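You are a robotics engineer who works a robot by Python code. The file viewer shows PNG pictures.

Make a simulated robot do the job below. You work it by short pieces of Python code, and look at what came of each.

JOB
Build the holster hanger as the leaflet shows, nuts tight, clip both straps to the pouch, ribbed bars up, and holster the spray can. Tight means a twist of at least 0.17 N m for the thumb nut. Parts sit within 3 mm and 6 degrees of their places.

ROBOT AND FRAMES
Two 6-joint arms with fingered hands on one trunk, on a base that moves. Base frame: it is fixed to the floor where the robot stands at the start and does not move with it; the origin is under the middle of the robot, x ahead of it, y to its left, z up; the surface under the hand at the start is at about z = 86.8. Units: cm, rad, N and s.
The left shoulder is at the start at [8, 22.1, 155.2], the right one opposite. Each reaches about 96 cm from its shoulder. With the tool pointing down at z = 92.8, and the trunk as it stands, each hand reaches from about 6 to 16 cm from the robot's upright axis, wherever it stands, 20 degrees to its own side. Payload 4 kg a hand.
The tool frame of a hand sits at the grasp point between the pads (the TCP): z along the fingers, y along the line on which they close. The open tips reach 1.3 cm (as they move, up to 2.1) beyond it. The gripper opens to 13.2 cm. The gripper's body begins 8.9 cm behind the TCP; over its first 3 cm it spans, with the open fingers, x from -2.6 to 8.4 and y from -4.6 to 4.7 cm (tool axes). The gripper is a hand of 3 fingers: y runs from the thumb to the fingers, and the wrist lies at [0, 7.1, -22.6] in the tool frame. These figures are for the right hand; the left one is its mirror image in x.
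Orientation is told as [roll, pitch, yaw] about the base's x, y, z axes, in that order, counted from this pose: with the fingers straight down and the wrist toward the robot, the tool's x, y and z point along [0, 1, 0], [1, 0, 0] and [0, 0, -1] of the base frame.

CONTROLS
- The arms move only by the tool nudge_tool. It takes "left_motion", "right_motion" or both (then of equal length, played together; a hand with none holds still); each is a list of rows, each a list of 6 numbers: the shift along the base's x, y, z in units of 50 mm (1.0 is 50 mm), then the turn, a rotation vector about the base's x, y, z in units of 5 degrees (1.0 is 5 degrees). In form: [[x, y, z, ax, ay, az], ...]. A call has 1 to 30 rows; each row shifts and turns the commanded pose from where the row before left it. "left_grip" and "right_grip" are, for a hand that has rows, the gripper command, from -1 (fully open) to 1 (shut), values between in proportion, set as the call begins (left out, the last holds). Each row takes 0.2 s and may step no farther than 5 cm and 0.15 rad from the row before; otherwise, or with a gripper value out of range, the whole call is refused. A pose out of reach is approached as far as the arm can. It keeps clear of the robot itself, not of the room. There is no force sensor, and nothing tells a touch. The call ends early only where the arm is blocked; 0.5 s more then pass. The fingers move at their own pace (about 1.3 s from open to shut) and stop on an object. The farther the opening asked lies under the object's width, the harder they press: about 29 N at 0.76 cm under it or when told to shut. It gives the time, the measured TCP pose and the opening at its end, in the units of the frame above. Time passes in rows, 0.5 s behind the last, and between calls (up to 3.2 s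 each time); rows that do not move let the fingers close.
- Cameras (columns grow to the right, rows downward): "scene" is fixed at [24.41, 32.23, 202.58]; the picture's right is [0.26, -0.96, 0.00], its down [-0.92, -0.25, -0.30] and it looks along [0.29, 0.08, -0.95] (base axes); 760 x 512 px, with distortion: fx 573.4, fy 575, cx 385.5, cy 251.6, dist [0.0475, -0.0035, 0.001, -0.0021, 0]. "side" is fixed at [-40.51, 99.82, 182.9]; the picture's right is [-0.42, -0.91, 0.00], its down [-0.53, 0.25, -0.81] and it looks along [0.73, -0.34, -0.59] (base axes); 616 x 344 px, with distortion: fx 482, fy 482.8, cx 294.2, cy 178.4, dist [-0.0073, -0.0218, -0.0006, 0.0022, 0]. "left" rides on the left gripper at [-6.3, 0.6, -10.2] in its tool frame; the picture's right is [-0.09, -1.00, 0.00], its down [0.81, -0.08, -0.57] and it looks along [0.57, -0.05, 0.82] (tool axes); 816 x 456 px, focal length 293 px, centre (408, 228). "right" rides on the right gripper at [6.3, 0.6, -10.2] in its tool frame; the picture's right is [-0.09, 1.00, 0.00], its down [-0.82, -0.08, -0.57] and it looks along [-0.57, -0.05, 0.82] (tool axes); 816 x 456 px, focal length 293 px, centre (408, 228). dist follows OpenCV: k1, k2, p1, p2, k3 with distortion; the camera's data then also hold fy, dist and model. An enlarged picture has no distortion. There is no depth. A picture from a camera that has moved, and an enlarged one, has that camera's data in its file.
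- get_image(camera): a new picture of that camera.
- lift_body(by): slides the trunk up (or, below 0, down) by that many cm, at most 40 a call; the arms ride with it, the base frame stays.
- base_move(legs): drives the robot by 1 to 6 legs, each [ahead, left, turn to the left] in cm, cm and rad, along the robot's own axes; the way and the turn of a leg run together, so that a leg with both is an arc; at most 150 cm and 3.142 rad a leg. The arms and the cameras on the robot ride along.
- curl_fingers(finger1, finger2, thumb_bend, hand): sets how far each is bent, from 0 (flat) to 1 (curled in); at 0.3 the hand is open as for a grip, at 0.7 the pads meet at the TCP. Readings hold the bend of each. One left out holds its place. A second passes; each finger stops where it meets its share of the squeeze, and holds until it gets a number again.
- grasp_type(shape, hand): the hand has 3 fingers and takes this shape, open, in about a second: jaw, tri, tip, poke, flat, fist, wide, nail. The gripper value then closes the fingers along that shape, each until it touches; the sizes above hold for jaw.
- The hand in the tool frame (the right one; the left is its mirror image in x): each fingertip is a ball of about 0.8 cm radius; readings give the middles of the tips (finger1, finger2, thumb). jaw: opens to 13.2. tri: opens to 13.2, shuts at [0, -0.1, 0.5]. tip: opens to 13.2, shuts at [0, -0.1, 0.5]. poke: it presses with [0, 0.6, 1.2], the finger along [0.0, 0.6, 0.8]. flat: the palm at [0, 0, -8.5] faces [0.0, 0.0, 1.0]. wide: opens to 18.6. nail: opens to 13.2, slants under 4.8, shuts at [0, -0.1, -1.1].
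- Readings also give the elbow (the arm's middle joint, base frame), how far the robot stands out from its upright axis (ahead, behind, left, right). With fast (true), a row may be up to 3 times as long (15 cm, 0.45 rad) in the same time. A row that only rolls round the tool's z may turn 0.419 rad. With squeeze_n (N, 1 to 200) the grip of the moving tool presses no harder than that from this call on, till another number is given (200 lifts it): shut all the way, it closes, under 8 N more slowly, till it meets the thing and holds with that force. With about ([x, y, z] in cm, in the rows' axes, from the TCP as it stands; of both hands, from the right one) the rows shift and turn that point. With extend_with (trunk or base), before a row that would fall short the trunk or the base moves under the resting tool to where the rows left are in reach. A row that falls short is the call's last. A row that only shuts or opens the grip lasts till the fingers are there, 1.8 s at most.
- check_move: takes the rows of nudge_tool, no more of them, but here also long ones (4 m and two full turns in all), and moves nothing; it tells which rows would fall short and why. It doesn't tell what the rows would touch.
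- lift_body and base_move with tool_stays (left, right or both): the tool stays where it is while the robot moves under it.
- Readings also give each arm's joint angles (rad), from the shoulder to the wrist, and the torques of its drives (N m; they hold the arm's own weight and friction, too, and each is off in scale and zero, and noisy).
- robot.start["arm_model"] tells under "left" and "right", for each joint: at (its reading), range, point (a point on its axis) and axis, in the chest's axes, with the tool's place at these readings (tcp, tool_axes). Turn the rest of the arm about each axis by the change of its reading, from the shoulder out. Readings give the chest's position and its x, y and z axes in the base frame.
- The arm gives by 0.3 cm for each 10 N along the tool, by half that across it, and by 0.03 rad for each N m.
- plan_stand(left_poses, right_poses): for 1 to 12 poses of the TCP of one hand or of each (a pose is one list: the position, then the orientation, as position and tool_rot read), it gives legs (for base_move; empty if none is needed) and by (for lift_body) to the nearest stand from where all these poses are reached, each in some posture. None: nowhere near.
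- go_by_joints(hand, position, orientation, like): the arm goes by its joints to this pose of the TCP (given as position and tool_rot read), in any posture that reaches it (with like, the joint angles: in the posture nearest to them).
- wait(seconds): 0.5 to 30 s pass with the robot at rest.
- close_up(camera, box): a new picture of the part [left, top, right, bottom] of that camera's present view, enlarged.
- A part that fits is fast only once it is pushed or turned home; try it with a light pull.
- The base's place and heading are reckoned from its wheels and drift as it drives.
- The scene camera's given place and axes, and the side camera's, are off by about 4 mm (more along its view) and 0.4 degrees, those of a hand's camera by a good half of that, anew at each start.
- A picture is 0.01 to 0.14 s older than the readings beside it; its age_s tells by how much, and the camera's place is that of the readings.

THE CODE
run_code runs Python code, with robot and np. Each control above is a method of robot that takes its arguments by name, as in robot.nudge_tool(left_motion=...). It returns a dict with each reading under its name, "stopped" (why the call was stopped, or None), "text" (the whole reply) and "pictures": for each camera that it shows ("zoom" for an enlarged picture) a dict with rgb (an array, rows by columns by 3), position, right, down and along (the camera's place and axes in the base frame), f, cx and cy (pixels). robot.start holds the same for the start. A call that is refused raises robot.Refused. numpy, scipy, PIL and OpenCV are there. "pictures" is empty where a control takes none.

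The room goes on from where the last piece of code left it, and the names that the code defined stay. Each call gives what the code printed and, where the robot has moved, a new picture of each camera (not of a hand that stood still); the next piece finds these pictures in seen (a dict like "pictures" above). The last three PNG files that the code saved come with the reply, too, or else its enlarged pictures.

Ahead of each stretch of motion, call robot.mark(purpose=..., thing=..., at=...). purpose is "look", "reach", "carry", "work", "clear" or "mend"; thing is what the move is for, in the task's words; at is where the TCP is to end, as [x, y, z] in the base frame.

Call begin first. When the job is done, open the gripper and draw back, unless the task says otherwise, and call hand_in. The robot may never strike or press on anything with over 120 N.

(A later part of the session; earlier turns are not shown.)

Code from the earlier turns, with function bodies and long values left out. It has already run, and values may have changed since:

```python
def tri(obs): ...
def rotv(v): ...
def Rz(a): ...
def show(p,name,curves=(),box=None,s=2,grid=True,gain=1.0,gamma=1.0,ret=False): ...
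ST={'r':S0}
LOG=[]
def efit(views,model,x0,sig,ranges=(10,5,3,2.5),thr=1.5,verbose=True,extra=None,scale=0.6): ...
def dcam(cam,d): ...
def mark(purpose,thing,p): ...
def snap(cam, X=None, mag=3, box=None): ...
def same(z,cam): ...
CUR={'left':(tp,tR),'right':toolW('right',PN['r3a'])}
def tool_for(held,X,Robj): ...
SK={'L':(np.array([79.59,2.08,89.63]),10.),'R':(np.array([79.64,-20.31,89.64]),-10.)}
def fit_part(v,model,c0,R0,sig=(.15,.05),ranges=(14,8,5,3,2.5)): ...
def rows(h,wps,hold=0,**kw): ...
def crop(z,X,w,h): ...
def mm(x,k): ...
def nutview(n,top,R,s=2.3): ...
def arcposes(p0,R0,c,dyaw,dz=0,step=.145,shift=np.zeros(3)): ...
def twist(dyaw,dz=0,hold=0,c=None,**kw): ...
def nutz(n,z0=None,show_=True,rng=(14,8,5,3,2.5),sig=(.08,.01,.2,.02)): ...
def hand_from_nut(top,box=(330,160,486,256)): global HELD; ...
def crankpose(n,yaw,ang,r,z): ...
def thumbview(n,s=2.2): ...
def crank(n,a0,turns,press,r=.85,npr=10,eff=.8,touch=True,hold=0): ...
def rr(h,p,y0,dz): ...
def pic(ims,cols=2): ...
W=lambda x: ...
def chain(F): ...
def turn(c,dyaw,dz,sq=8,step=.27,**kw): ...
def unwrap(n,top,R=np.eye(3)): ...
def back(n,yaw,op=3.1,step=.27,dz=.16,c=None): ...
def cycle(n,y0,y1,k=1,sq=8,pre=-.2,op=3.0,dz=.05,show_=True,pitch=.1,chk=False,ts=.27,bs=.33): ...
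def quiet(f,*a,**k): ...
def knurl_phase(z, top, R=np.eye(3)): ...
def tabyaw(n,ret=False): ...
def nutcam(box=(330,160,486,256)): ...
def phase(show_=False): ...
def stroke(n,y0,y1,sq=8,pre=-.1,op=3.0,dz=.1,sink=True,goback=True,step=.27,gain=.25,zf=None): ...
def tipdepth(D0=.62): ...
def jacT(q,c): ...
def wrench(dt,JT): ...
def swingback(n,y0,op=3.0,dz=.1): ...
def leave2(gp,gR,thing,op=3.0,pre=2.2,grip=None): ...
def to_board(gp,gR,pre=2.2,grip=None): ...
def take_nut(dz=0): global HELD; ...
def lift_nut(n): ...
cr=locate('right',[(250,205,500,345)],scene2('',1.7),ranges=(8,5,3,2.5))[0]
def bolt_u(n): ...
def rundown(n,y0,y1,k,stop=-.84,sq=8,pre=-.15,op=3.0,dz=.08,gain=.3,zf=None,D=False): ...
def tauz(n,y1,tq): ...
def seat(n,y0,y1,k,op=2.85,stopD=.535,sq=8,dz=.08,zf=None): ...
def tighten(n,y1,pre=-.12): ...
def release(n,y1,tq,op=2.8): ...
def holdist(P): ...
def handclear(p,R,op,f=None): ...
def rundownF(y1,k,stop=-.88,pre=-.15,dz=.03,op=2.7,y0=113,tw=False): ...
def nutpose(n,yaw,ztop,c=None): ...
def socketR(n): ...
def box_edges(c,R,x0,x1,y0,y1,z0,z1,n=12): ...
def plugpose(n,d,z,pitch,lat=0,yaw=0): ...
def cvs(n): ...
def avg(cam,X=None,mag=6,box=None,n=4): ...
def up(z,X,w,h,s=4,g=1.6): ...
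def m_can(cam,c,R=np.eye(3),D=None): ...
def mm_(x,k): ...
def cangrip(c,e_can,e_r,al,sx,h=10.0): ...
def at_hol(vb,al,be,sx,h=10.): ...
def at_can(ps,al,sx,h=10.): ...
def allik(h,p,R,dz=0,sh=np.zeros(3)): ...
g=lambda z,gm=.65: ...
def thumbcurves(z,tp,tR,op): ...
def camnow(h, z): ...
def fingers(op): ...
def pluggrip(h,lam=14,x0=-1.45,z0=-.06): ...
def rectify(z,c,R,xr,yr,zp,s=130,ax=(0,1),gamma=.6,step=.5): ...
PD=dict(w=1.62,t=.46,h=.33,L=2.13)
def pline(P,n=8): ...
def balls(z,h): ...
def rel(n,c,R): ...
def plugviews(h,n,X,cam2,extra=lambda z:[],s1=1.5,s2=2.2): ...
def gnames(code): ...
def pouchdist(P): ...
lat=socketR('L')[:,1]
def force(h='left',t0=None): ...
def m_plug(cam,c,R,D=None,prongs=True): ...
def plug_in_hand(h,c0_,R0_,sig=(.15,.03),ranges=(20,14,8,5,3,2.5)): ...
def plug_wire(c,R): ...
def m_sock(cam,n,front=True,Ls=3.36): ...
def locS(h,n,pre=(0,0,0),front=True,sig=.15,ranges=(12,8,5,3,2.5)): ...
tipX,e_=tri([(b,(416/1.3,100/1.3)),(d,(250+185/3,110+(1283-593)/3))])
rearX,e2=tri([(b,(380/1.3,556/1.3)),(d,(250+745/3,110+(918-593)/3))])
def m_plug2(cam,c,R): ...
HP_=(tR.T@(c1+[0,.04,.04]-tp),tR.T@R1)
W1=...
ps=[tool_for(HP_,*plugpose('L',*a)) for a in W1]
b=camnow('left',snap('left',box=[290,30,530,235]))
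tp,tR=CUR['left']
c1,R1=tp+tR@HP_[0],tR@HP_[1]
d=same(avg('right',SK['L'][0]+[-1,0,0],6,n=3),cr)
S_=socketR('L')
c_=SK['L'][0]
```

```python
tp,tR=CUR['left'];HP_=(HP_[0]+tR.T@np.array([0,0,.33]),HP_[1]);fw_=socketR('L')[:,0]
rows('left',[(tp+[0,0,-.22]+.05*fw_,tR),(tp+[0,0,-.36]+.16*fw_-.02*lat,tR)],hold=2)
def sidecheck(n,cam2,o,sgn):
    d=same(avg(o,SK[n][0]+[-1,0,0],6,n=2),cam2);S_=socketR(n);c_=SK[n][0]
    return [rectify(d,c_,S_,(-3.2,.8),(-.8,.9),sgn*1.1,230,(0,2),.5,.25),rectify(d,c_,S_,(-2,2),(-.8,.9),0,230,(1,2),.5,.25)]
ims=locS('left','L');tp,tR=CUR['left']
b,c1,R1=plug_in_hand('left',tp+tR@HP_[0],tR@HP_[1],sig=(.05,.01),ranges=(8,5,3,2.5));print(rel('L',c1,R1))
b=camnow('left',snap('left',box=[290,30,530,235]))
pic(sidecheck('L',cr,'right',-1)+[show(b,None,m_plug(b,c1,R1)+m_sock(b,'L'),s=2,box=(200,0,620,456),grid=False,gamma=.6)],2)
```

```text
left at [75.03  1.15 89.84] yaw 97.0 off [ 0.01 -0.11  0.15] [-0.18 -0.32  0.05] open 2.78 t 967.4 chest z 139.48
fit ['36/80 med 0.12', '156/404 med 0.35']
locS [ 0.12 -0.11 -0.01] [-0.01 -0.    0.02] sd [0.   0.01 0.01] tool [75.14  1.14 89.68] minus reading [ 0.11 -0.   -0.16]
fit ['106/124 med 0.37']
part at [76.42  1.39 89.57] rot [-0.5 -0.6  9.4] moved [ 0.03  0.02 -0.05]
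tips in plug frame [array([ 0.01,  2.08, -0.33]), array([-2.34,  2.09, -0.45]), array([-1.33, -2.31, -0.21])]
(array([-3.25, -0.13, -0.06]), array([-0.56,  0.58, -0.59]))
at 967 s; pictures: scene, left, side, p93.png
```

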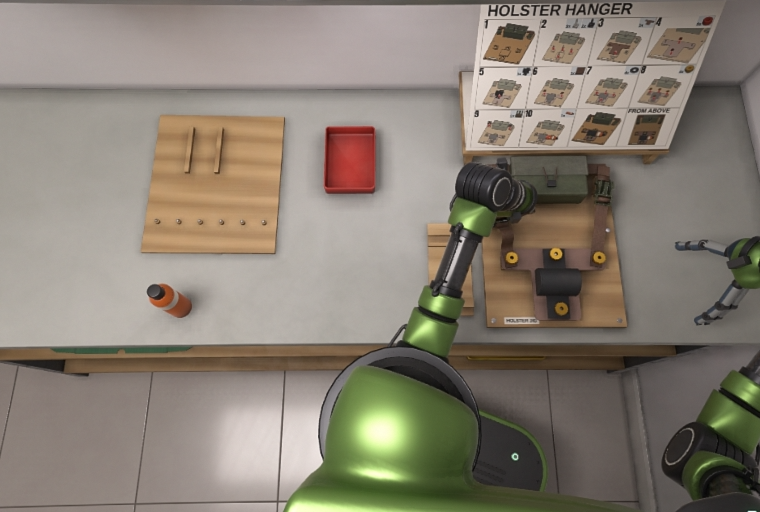

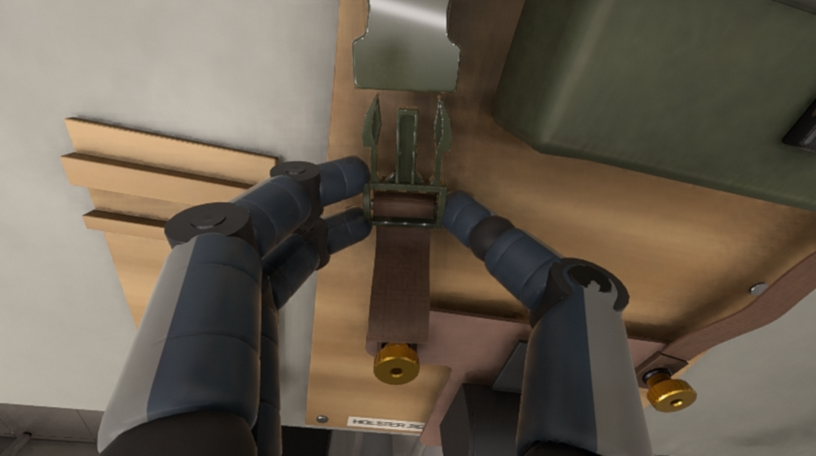

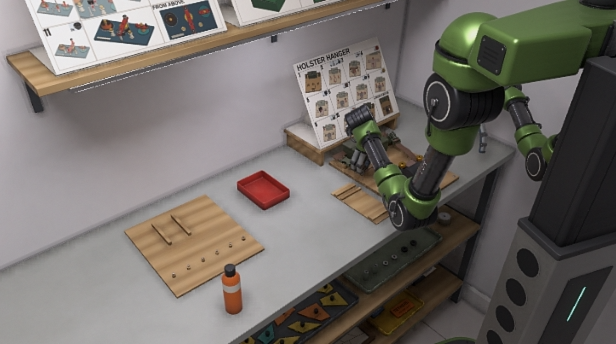

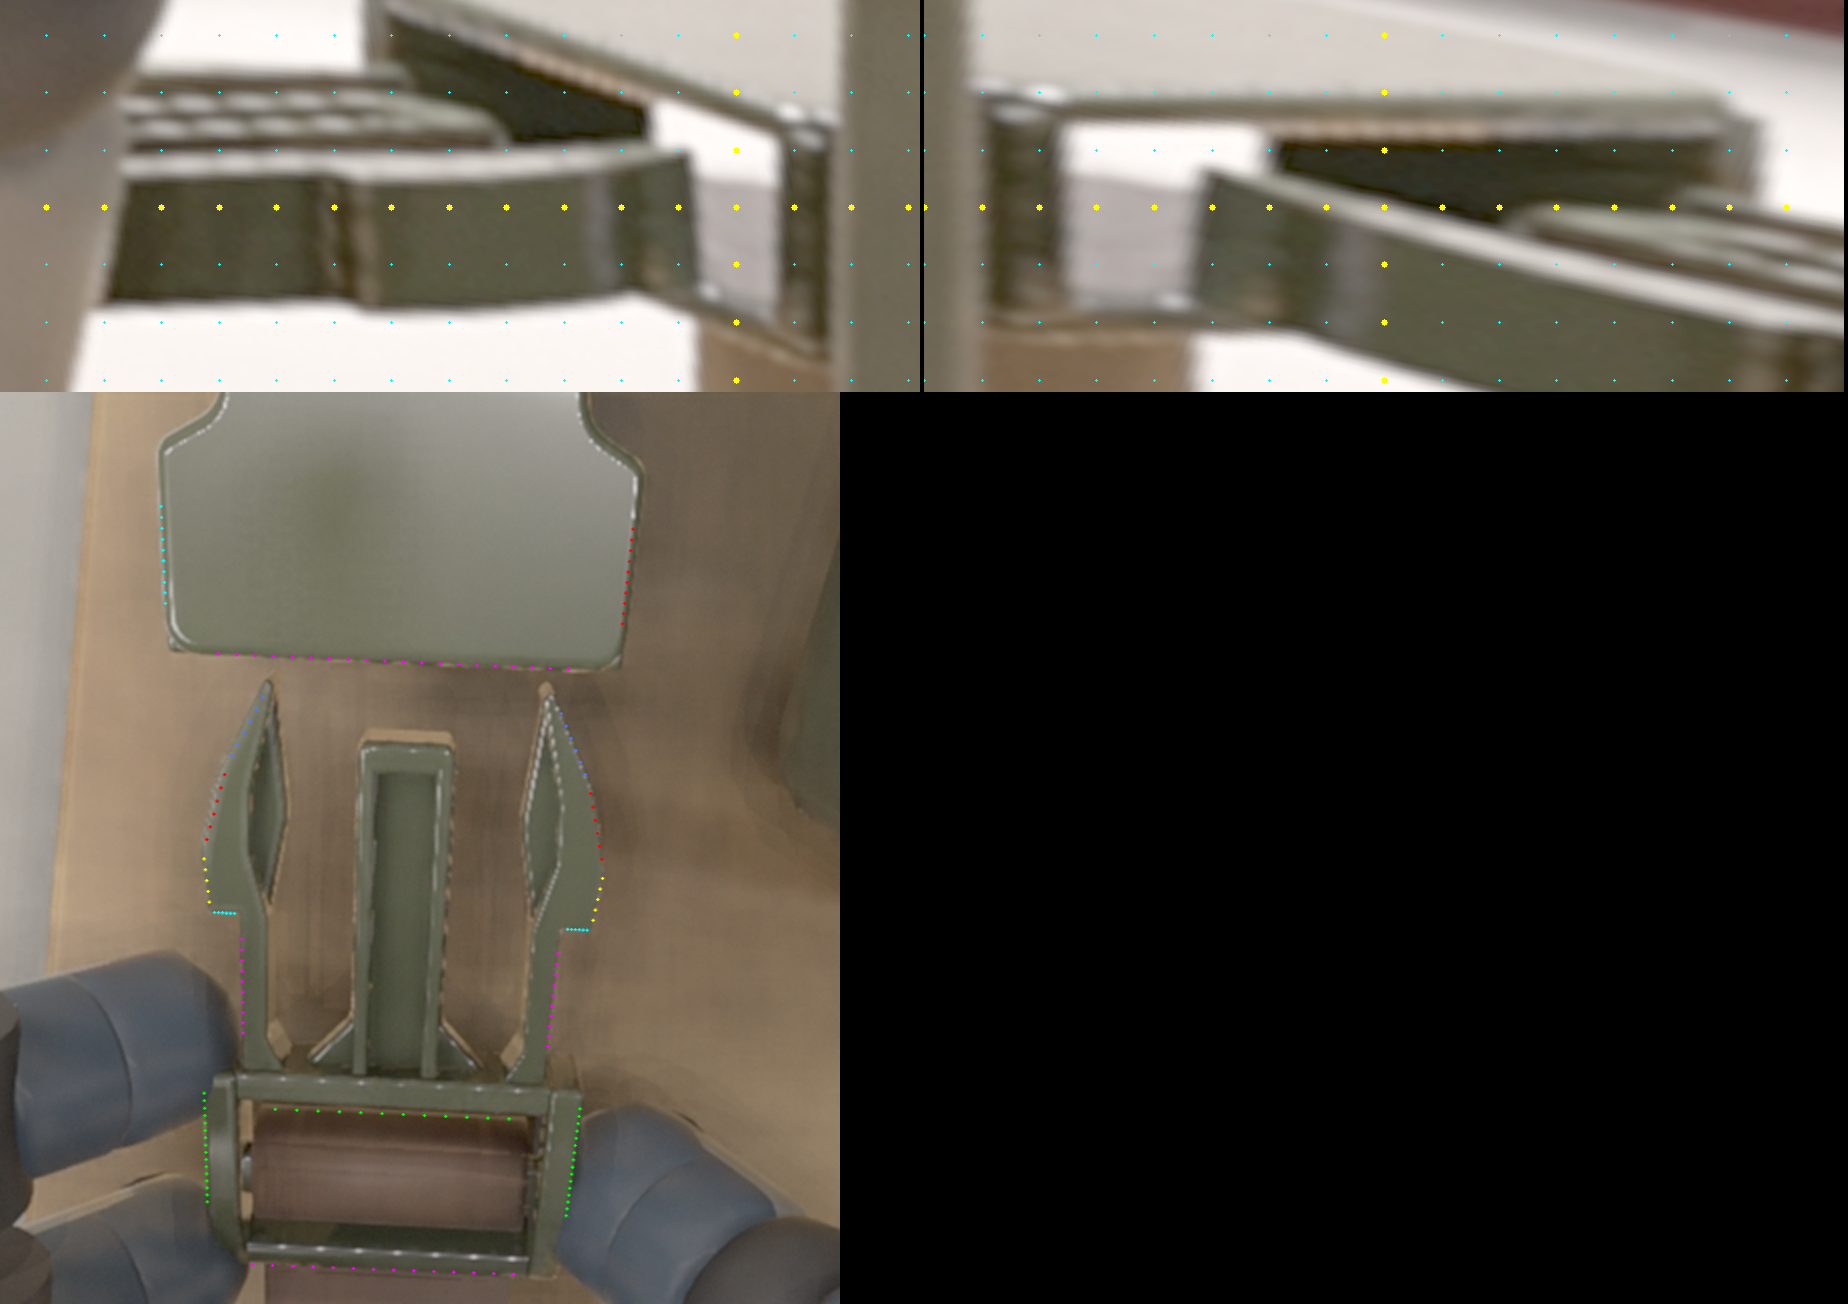

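```python
tp,tR=CUR['left'];HP_=(tR.T@(c1-tp),tR.T@R1);TQ0=np.array(ST['r']['left_joint torques'])
mark('work','push the left plug into its socket',tp+2.4*fw_)
rows('left',[(tp+.12*lat+.05*fw_,tR),(tp+.15*lat+.3*fw_,tR),(tp+.15*lat+.6*fw_,tR),(tp+.15*lat+.85*fw_,tR)],hold=1)
def plugcheck(h,n,cam2,o,sgn,side=True):
    if h=='left': print('force',force(),ST['r']['left_fingertips'])
    locS(h,n);tp,tR=CUR[h]
    b,c1,R1=plug_in_hand(h,tp+tR@HP_[0],tR@HP_[1],sig=(.05,.01),ranges=(8,5,3,2.5));print(rel(n,c1,R1))
    b=camnow(h,snap(h,box=[290,30,530,235]))
    pic((sidecheck(n,cam2,o,sgn) if side else [])+[show(b,None,m_plug(b,c1,R1)+m_sock(b,n),s=1.8,box=(200,0,620,456),grid=False,gamma=.6)],2);return c1,R1
c1,R1=plugcheck('left','L',cr,'right',-1)
```

```text
left at [75.77  1.64 89.58] yaw 97.1 off [-0.19  0.21 -0.1 ] [-0.18 -0.32  0.15] open 2.57 t 969.6 chest z 139.48
force [ 1.   -2.29 -0.83  0.01 -0.    0.02] [[-1.17, 1.94, 0.49], [1.18, 1.9, 0.56], [0.02, -1.82, 0.35]]
fit ['35/80 med 0.23', '145/404 med 0.58']
locS [-0.18  0.15 -0.07] [-0.1  -0.38  0.2 ] sd [0.   0.01 0.01] tool [75.85  1.55 89.58] minus reading [ 0.08 -0.1   0.  ]
fit ['28/124 med 1.27']
part at [77.15  1.79 89.5 ] rot [-0.7 -0.6 10.4] moved [ 0.03 -0.02  0.02]
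tips in plug frame [array([-0.01,  1.86, -0.32]), array([-2.34,  1.95, -0.58]), array([-1.41, -1.82, -0.24])]
(array([-2.46,  0.13, -0.13]), array([ 0.41,  0.52, -0.73]))
at 970 s; pictures: scene, left, side, p94.png
```

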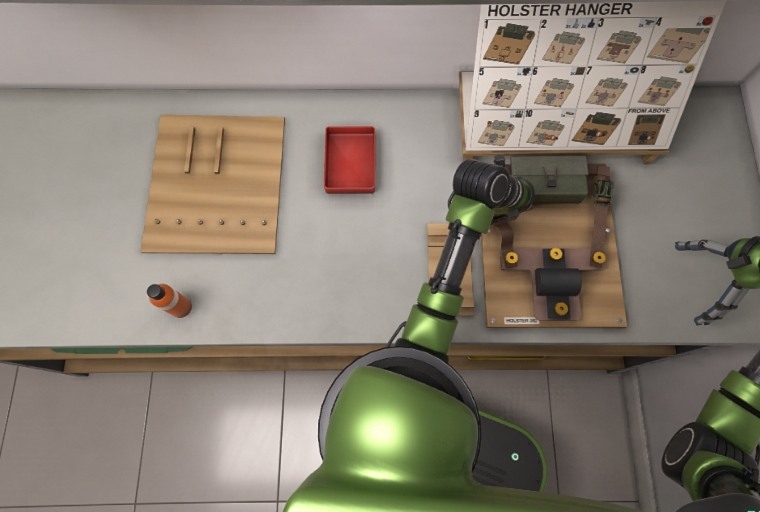

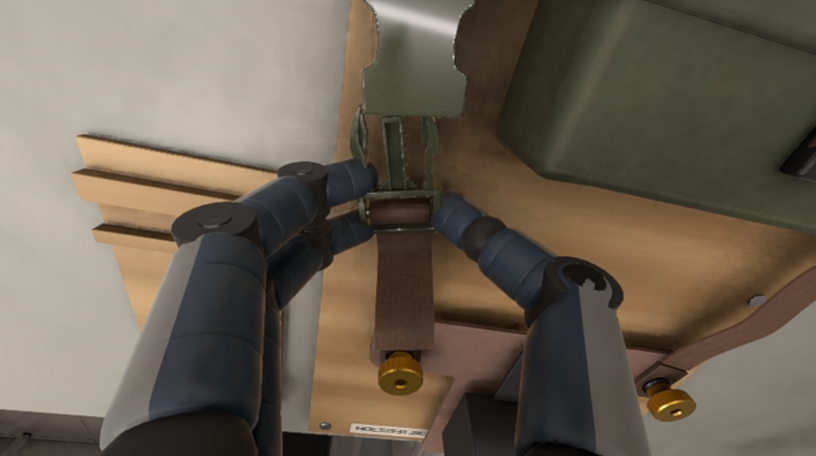

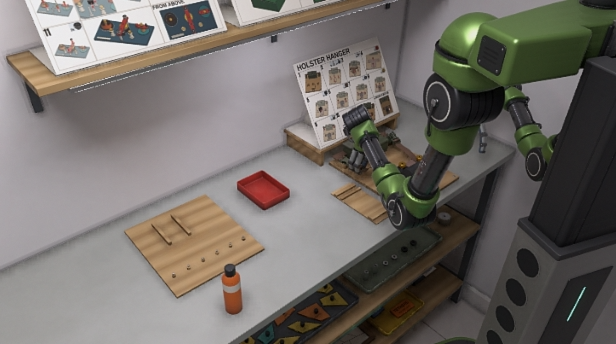

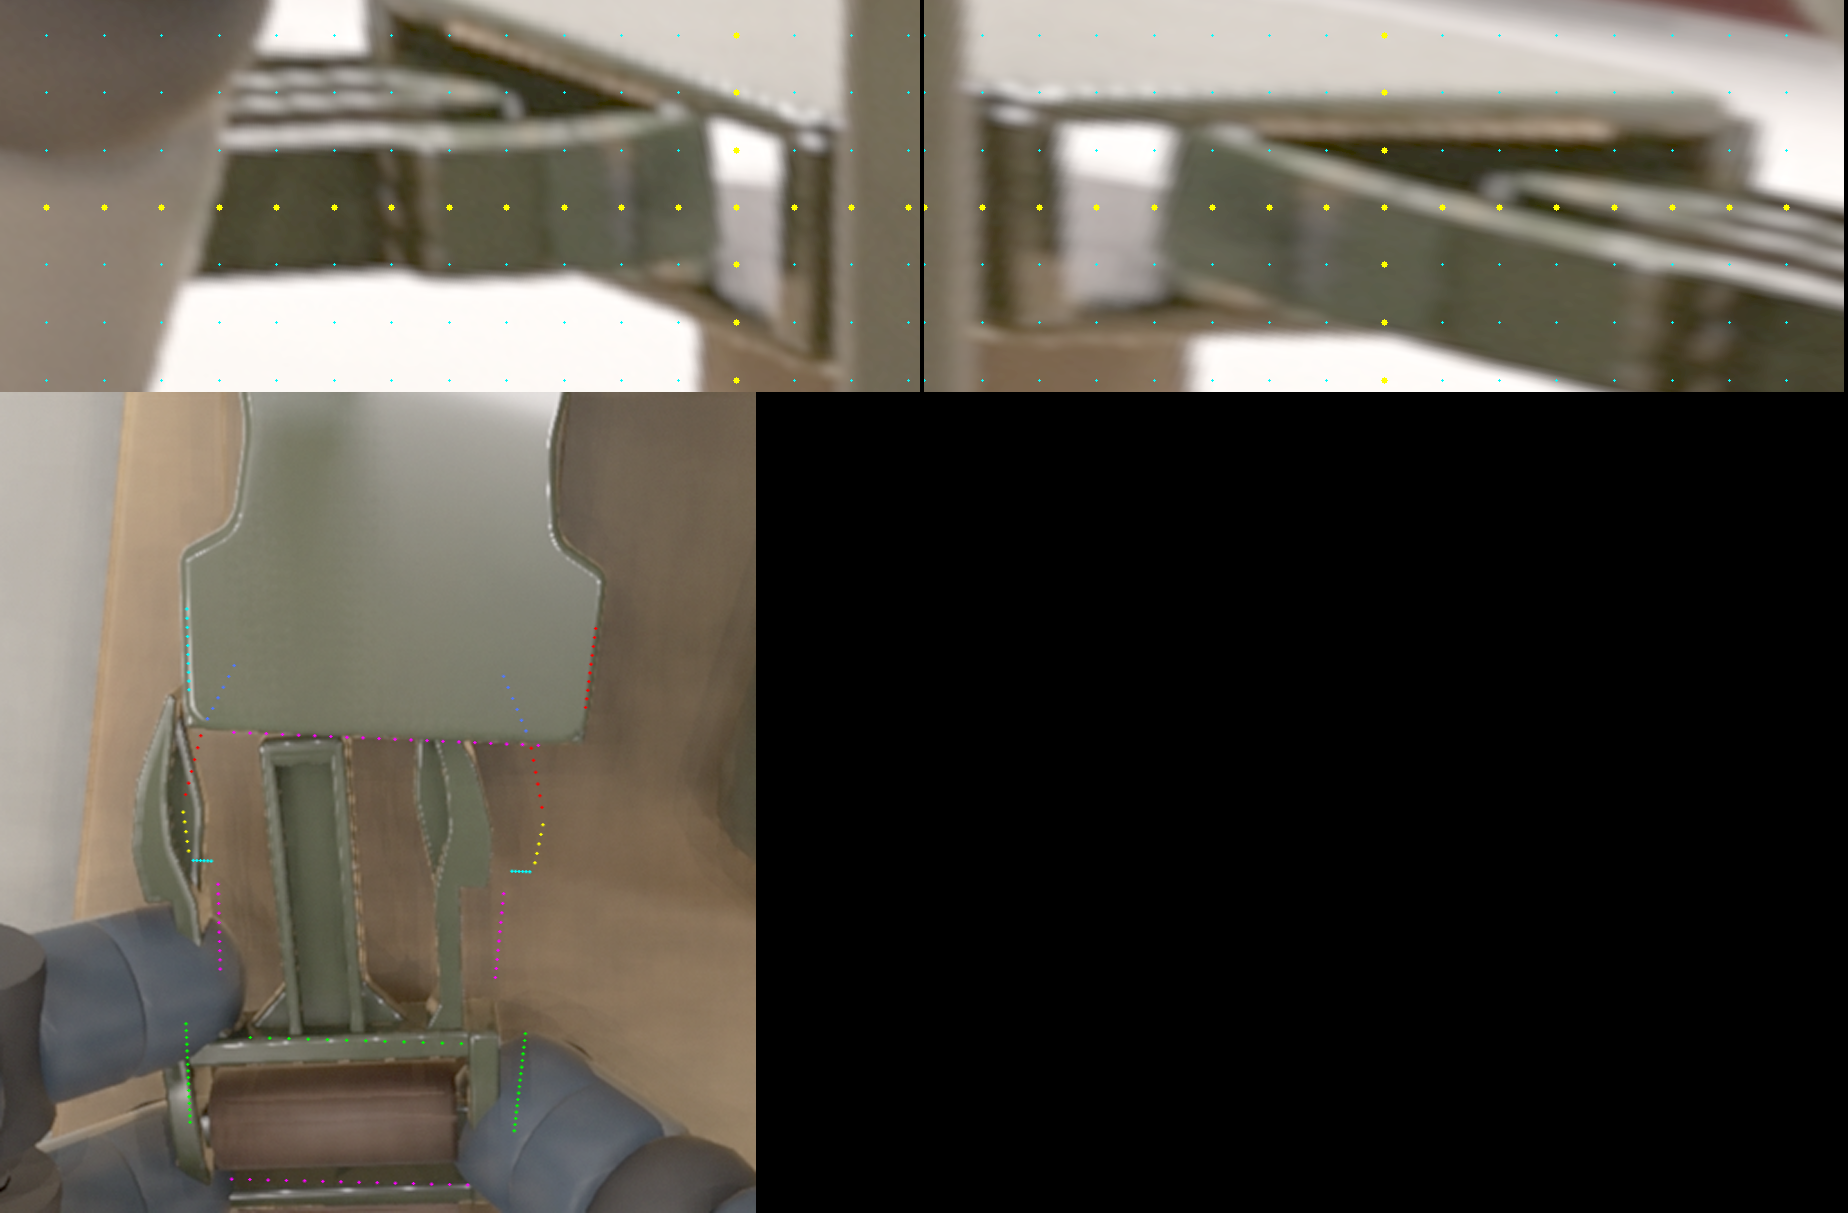

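```python
b=camnow('left',snap('left',box=[290,70,530,250]))
PD.update(h=.29)
c1,R1,m,x=fit_part([b],m_plug,*plugpose('L',-2.55,-.08,0,.4,8.5),sig=(.1,.02),ranges=(14,10,8,5,3,2.5));tp,tR=CUR['left']
print(rel('L',c1,R1),[(R1.T@(tp+tR@np.array(F_)-c1)).round(2) for F_ in ST['r']['left_fingertips']])
d=same(avg('right',SK['L'][0]+[-2,0,0],6,n=2),cr)
print([(l['time_s'],l['left_opening'],l['left_fingertips']) for l in LOG[-3:]],ST['r']['stopped'])
pic([show(b,None,m_plug(b,c1,R1)+balls(b,'left'),s=1.6,grid=False,gamma=.6),show(d,None,balls(d,'left'),s=3,box=(250,90,700,330),grid=False,gamma=.55)],1)
```

```text
fit ['80/124 med 0.59']
part at [76.9   2.02 89.45] rot [ 0.9 -1.5 15.4] moved [-0.11 -0.02 -0.1 ]
(array([-2.66,  0.4 , -0.18]), array([5.36, 1.65, 0.68])) [array([ 0.33,  1.56, -0.32]), array([-2.  ,  1.85, -0.54]), array([-1.39, -1.98, -0.12])]
[(966.5, 2.78, [[-1.18, 2.18, 0.52], [1.17, 2.09, 0.47], [-0.03, -2.27, 0.36]]), (967.4, 2.78, [[-1.18, 2.18, 0.52], [1.17, 2.09, 0.47], [-0.03, -2.27, 0.36]]), (969.6, 2.57, [[-1.17, 1.94, 0.49], [1.18, 1.9, 0.56], [0.02, -1.82, 0.35]])] None
at 970 s; pictures: p95.png
```

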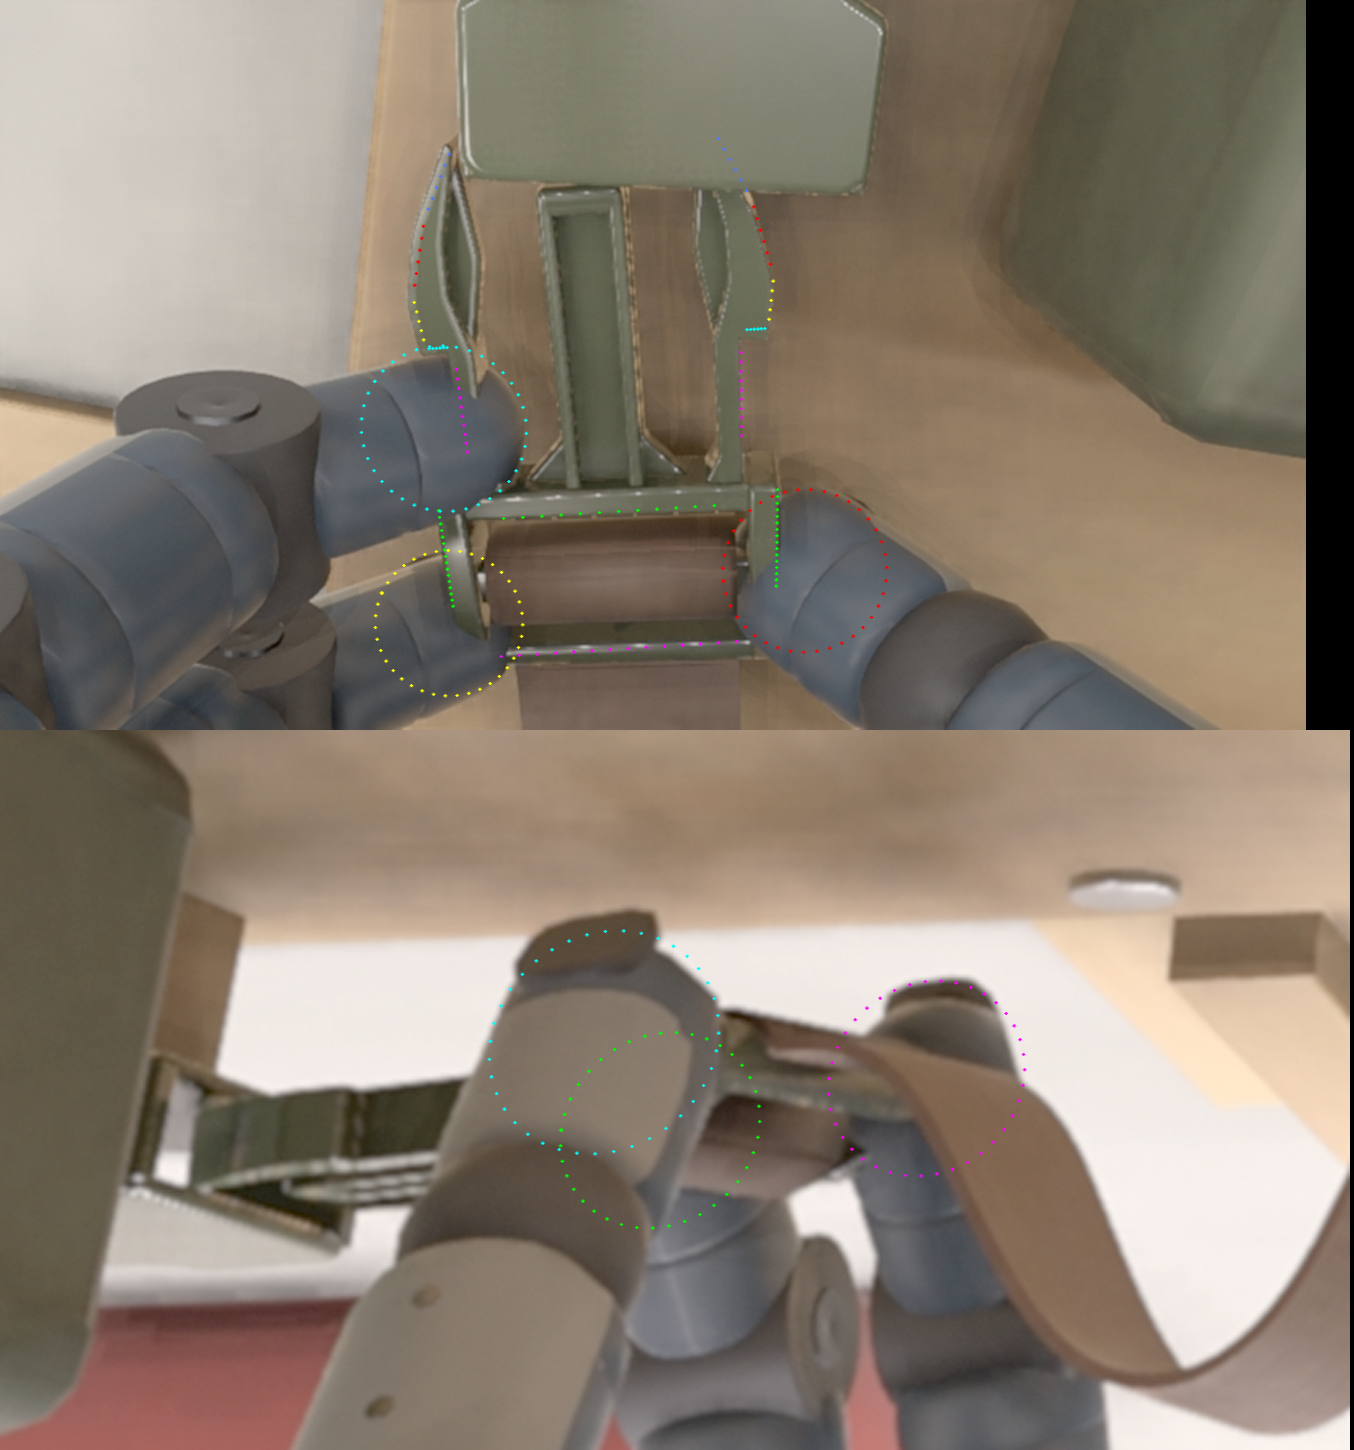

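```python
tp,tR=CUR['left'];ax_=R1[:,0]*[1,1,0];HP_=(tR.T@(c1-tp),tR.T@R1)
mark('mend','left plug: back out of the mouth after it caught',tp-.9*ax_)
r=rows('left',[(tp-.3*ax_+[0,0,.05],tR),(tp-.7*ax_+[0,0,.1],tR),(tp-.9*ax_+[0,0,.12],tR)],hold=1,grip={'left':1},sq=9)
print(r['left_fingertips'],r['left_bend'],r['left_opening'],force())
locS('left','L');tp,tR=CUR['left']
b,c1,R1=plug_in_hand('left',tp+tR@HP_[0],tR@HP_[1],sig=(.1,.03),ranges=(14,10,8,5,3,2.5));print(rel('L',c1,R1))
d=same(avg('right',SK['L'][0]+[-2,0,0],6,n=2),cr)
pic([show(b,None,m_plug(b,c1,R1)+balls(b,'left'),s=1.6,grid=False,gamma=.6),show(d,None,[],s=3,box=(250,90,700,330),grid=False,gamma=.55)],1)
```

```text
left at [74.95  1.27 89.74] yaw 97.0 off [-0.03 -0.04  0.04] [-0.02  0.01 -0.22] open 2.31 t 970.6 chest z 139.48
[[-1.17, 1.94, 0.49], [1.18, 1.9, 0.56], [-0.02, -1.89, 0.3]] [0.63, 0.63, 0.63] 2.31 [-0.2   0.02 -0.27  0.01 -0.01  0.03]
fit ['40/80 med 0.09', '165/404 med 0.30']
locS [ 0.12 -0.05 -0.12] [ 0.04  0.33 -0.22] sd [0.   0.   0.01] tool [75.04  1.28 89.61] minus reading [ 0.08  0.01 -0.13]
fit ['86/124 med 0.45']
part at [76.08  1.69 89.41] rot [-0.1 -4.5 14. ] moved [-0.01 -0.05 -0.06]
tips in plug frame [array([ 0.31,  1.63, -0.24]), array([-2.03,  1.87, -0.33]), array([-1.3 , -2.03,  0.02])]
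(array([-3.52,  0.23, -0.22]), array([ 4.01,  4.43, -0.63]))
at 971 s; pictures: scene, left, side, p96.png
```

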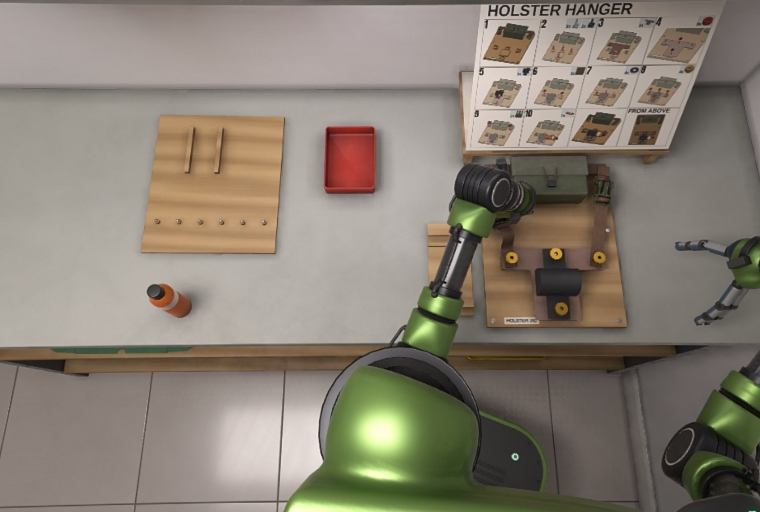

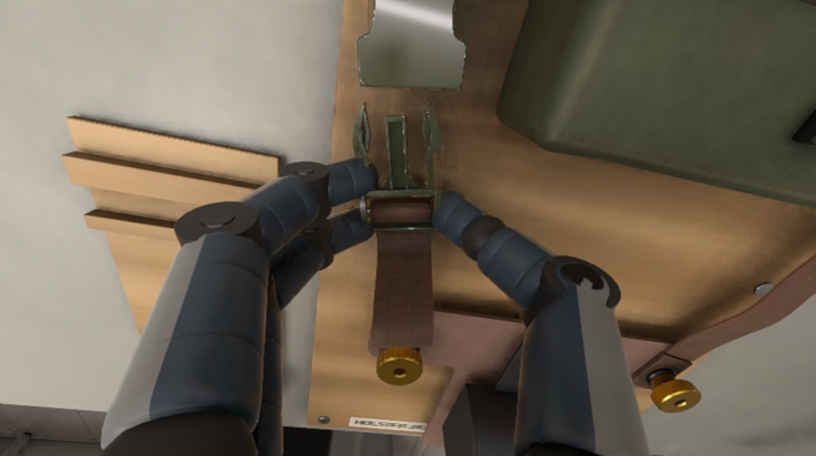

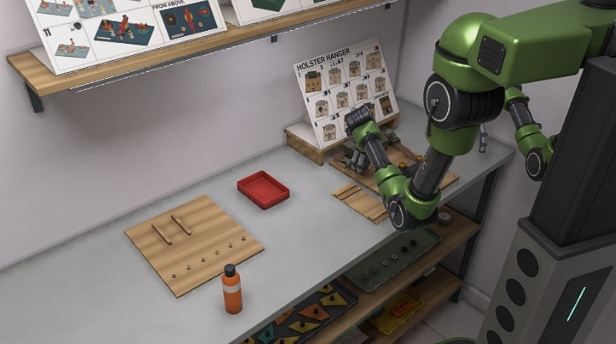

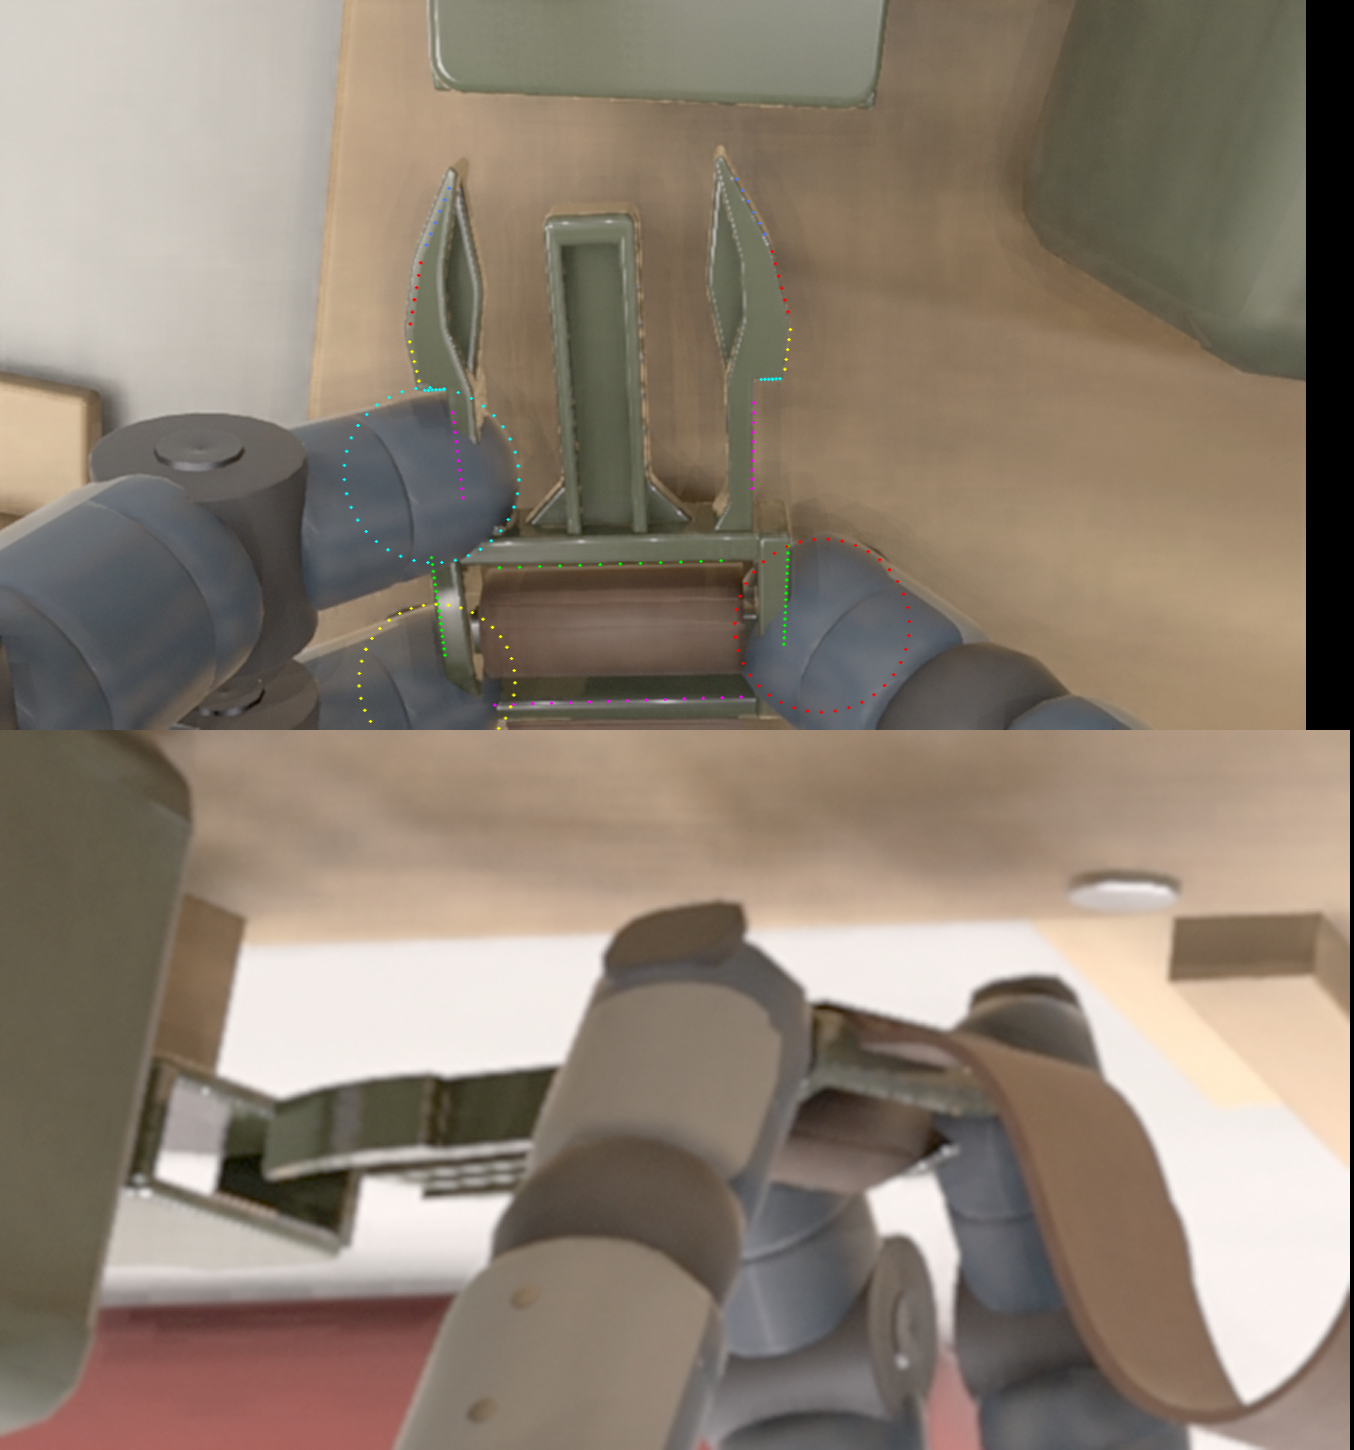

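```python
def m_mouth(cam,n):
    c,R=SK[n][0],socketR(n);e=R.T@(cam['position']-c);s=np.sign(e[1])
    return [c+k@R.T for k in[pline([(0,s*1.3,.395),(0,s*.4,.395)],12),pline([(0,s*1.385,.3),(0,s*1.385,-.3)],10),pline([(0,-s*1.62,.4),(0,-s*1.62,-.1)],10),pline([(.1,-s*1.6,.5),(.9,-s*1.6,.5)],10),pline([(0,s*1.5,-.515),(0,-s*.3,-.515)],14)]]
def m_plug2(cam,c,R):
    e=R.T@(cam['position']-c)
    if abs(e[1])<.7*e[2]: return m_plug(cam,c,R)
    s=np.sign(e[1]);w,t,L,h=1.62,.46,2.13,.285
    return [c+k@R.T for k in[pline([(.3,s*1.29,-h),(1.2,s*1.29,-h)],14),pline([(1.4,s*1.54,-h),(1.78,s*1.58,-h),(2.43,s*1.39,-h),(2.95,s*1.1,-h)],8),pline([(1.4,s*1.54,h),(1.78,s*1.58,h),(2.43,s*1.39,h),(2.95,s*1.1,h)],8),pline([(3.06,s*1.03,-h+.05),(3.06,s*1.03,h-.05)],8),pline([(1.85,-s*1.565,h),(2.43,-s*1.39,h),(2.95,-s*1.1,h)],14)]]
def sidecam(o,n,cam2,nav=3):
    d=same(avg(o,SK[n][0]+[-1.5,0,0],6,n=nav),cam2)
    m=lambda x,k:(dcam(d,np.r_[x,0,0,0]),m_mouth(d,n));x,s=efit([d],m,np.zeros(3),[.06,.02,.06],ranges=(6,4,3,2.5));print('side cam shift',x);return m(x,0)[0]
d=sidecam('right','L',cr)
c2,R2,m,x=fit_part([b,d],m_plug2,*plugpose('L',-3.5,-.05,2,.23,4),sig=(.1,.03),ranges=(8,5,4,3,2.5));print(rel('L',c2,R2))
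def tips(n,c,R): return [(socketR(n).T@(c+R@[3.06,s*1.03,0]-SK[n][0])).round(2) for s in(1,-1)]
print(tips('L',c2,R2))
pic([show(b,None,m_plug(b,c2,R2),s=1.3,grid=False,gamma=.6),show(d,None,m_plug2(d,c2,R2)+m_mouth(d,'L'),s=7,box=crop(d,SK['L'][0]+[-1.3,0,0],105,55),grid=False,gamma=.55)],1)
```

```text
fit ['53/56 med 0.22']
side cam shift [0.02 0.   0.02]
fit ['87/124 med 0.55', '63/98 med 0.65']
part at [76.08  1.69 89.5 ] rot [ 0.4 -4.  14.5] moved [-0.03 -0.   -0.08]
(array([-3.53,  0.23, -0.13]), array([ 4.55,  4.02, -0.08]))
[array([-0.57,  1.5 ,  0.08]), array([-0.4 , -0.55,  0.08])]
at 971 s; pictures: p97.png
```

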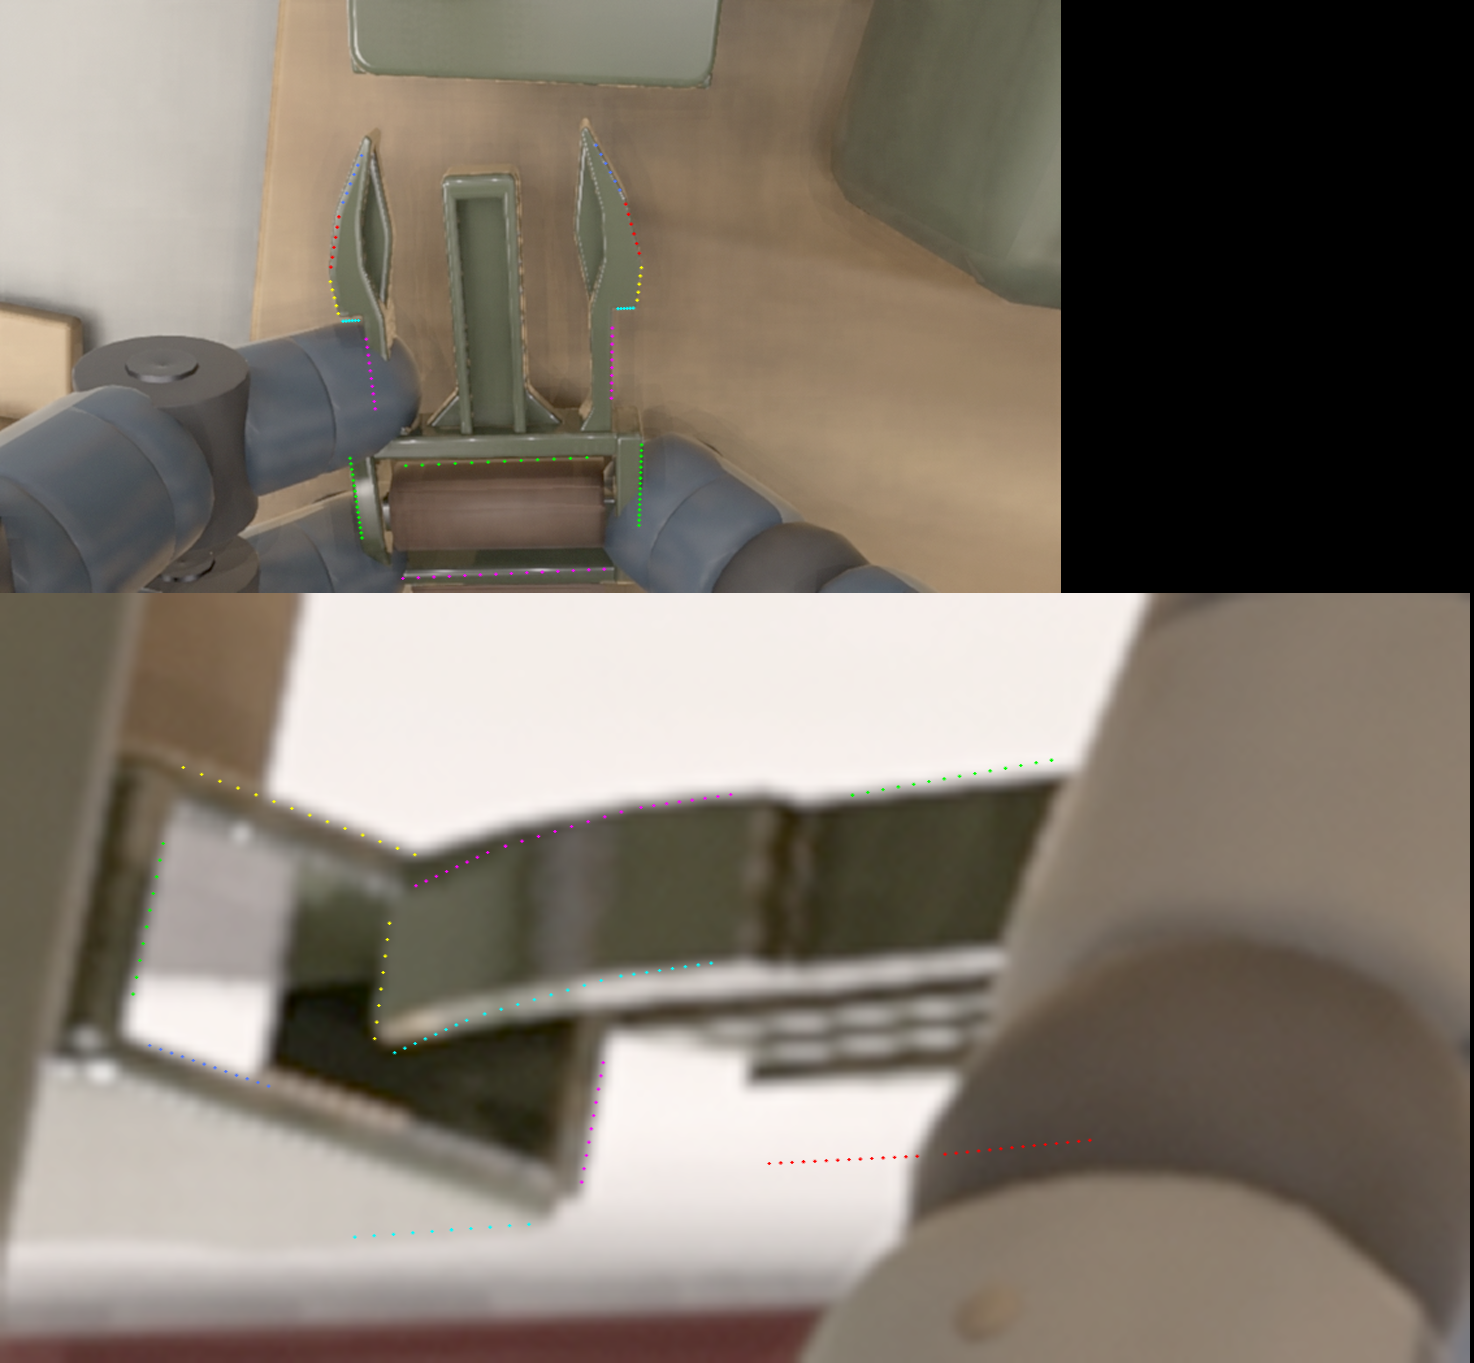

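```python
def m_plug2(cam,c,R):
    e=R.T@(cam['position']-c)
    if abs(e[1])<.7*e[2]: return m_plug(cam,c,R)
    s=np.sign(e[1]);w,t,L,h=1.62,.46,2.13,.285
    return [c+k@R.T for k in[pline([(.3,s*1.29,-h),(1.2,s*1.29,-h)],24),pline([(1.4,s*1.54,-h),(1.78,s*1.58,-h),(2.43,s*1.39,-h),(2.95,s*1.1,-h)],12),pline([(1.4,s*1.54,h),(1.78,s*1.58,h),(2.43,s*1.39,h),(2.95,s*1.1,h)],12),pline([(.5,s*1.29,h),(1.2,s*1.29,h)],16),pline([(3.06,s*1.03,-h+.05),(3.06,s*1.03,h-.05)],8),pline([(2.2,-s*1.19,h),(3.0,-s*1.03,h)],40)]]
def ppose(n,d,z,pitch,lat_,yaw,roll):
    c,R=plugpose(n,d,z,pitch,lat_,yaw);return c,R@rotv(np.array([np.radians(roll),0,0]))
def fitplug(b,d,n,c,R,sig=(.08,.015),ranges=(5,4,3,2.5)):
    v=[b,d];m=lambda x,k:(v[k],m_plug2(v[k],c+x[:3],rotv(x[3:])@R))
    # the top view tells little of pitch and roll: hold them by the side view
    x,s=efit(v,m,np.zeros(6),[sig[0]]*3+[sig[1]]*3,ranges=ranges);c2,R2=c+x[:3],rotv(x[3:])@R
    S_=socketR(n);m2=lambda y,k:(d,m_plug2(d,c2+[0,0,y[0]],rotv(S_@[y[1],y[2],0])@R2))
    y,s=efit([d],m2,np.zeros(3),[.1,.05,.05],ranges=ranges);c2,R2=c2+[0,0,y[0]],rotv(S_@[y[1],y[2],0])@R2
    m3=lambda y,k:(b,m_plug(b,c2+[y[0],y[1],0],Rz(y[2])@R2))
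    y,s=efit([b],m3,np.zeros(3),[.1,.1,.03],ranges=ranges);c2,R2=c2+[y[0],y[1],0],Rz(y[2])@R2
    print('d,lat,z | yaw,pitch,roll',rel(n,c2,R2),'tips',tips(n,c2,R2));return c2,R2
def plugpics(b,d,n,c,R): pic([show(b,None,m_plug(b,c,R),s=1.3,grid=False,gamma=.6),show(d,None,m_plug2(d,c,R)+m_mouth(d,n),s=7,box=crop(d,SK[n][0]+[-1.3,0,0],105,55),grid=False,gamma=.55)],1)
c2,R2=fitplug(b,d,'L',*ppose('L',-3.53,-.15,1.5,.25,4.5,-5.5));plugpics(b,d,'L',c2,R2)
```

```text
fit ['79/124 med 0.47', '158/160 med 0.15']
fit ['159/160 med 0.13']
fit ['74/124 med 0.54']
d,lat,z | yaw,pitch,roll (array([-3.56,  0.21, -0.14]), array([ 4.46,  0.58, -4.03])) tips [array([-0.59,  1.47, -0.19]), array([-0.43, -0.58, -0.04])]
at 971 s; pictures: p98.png
```

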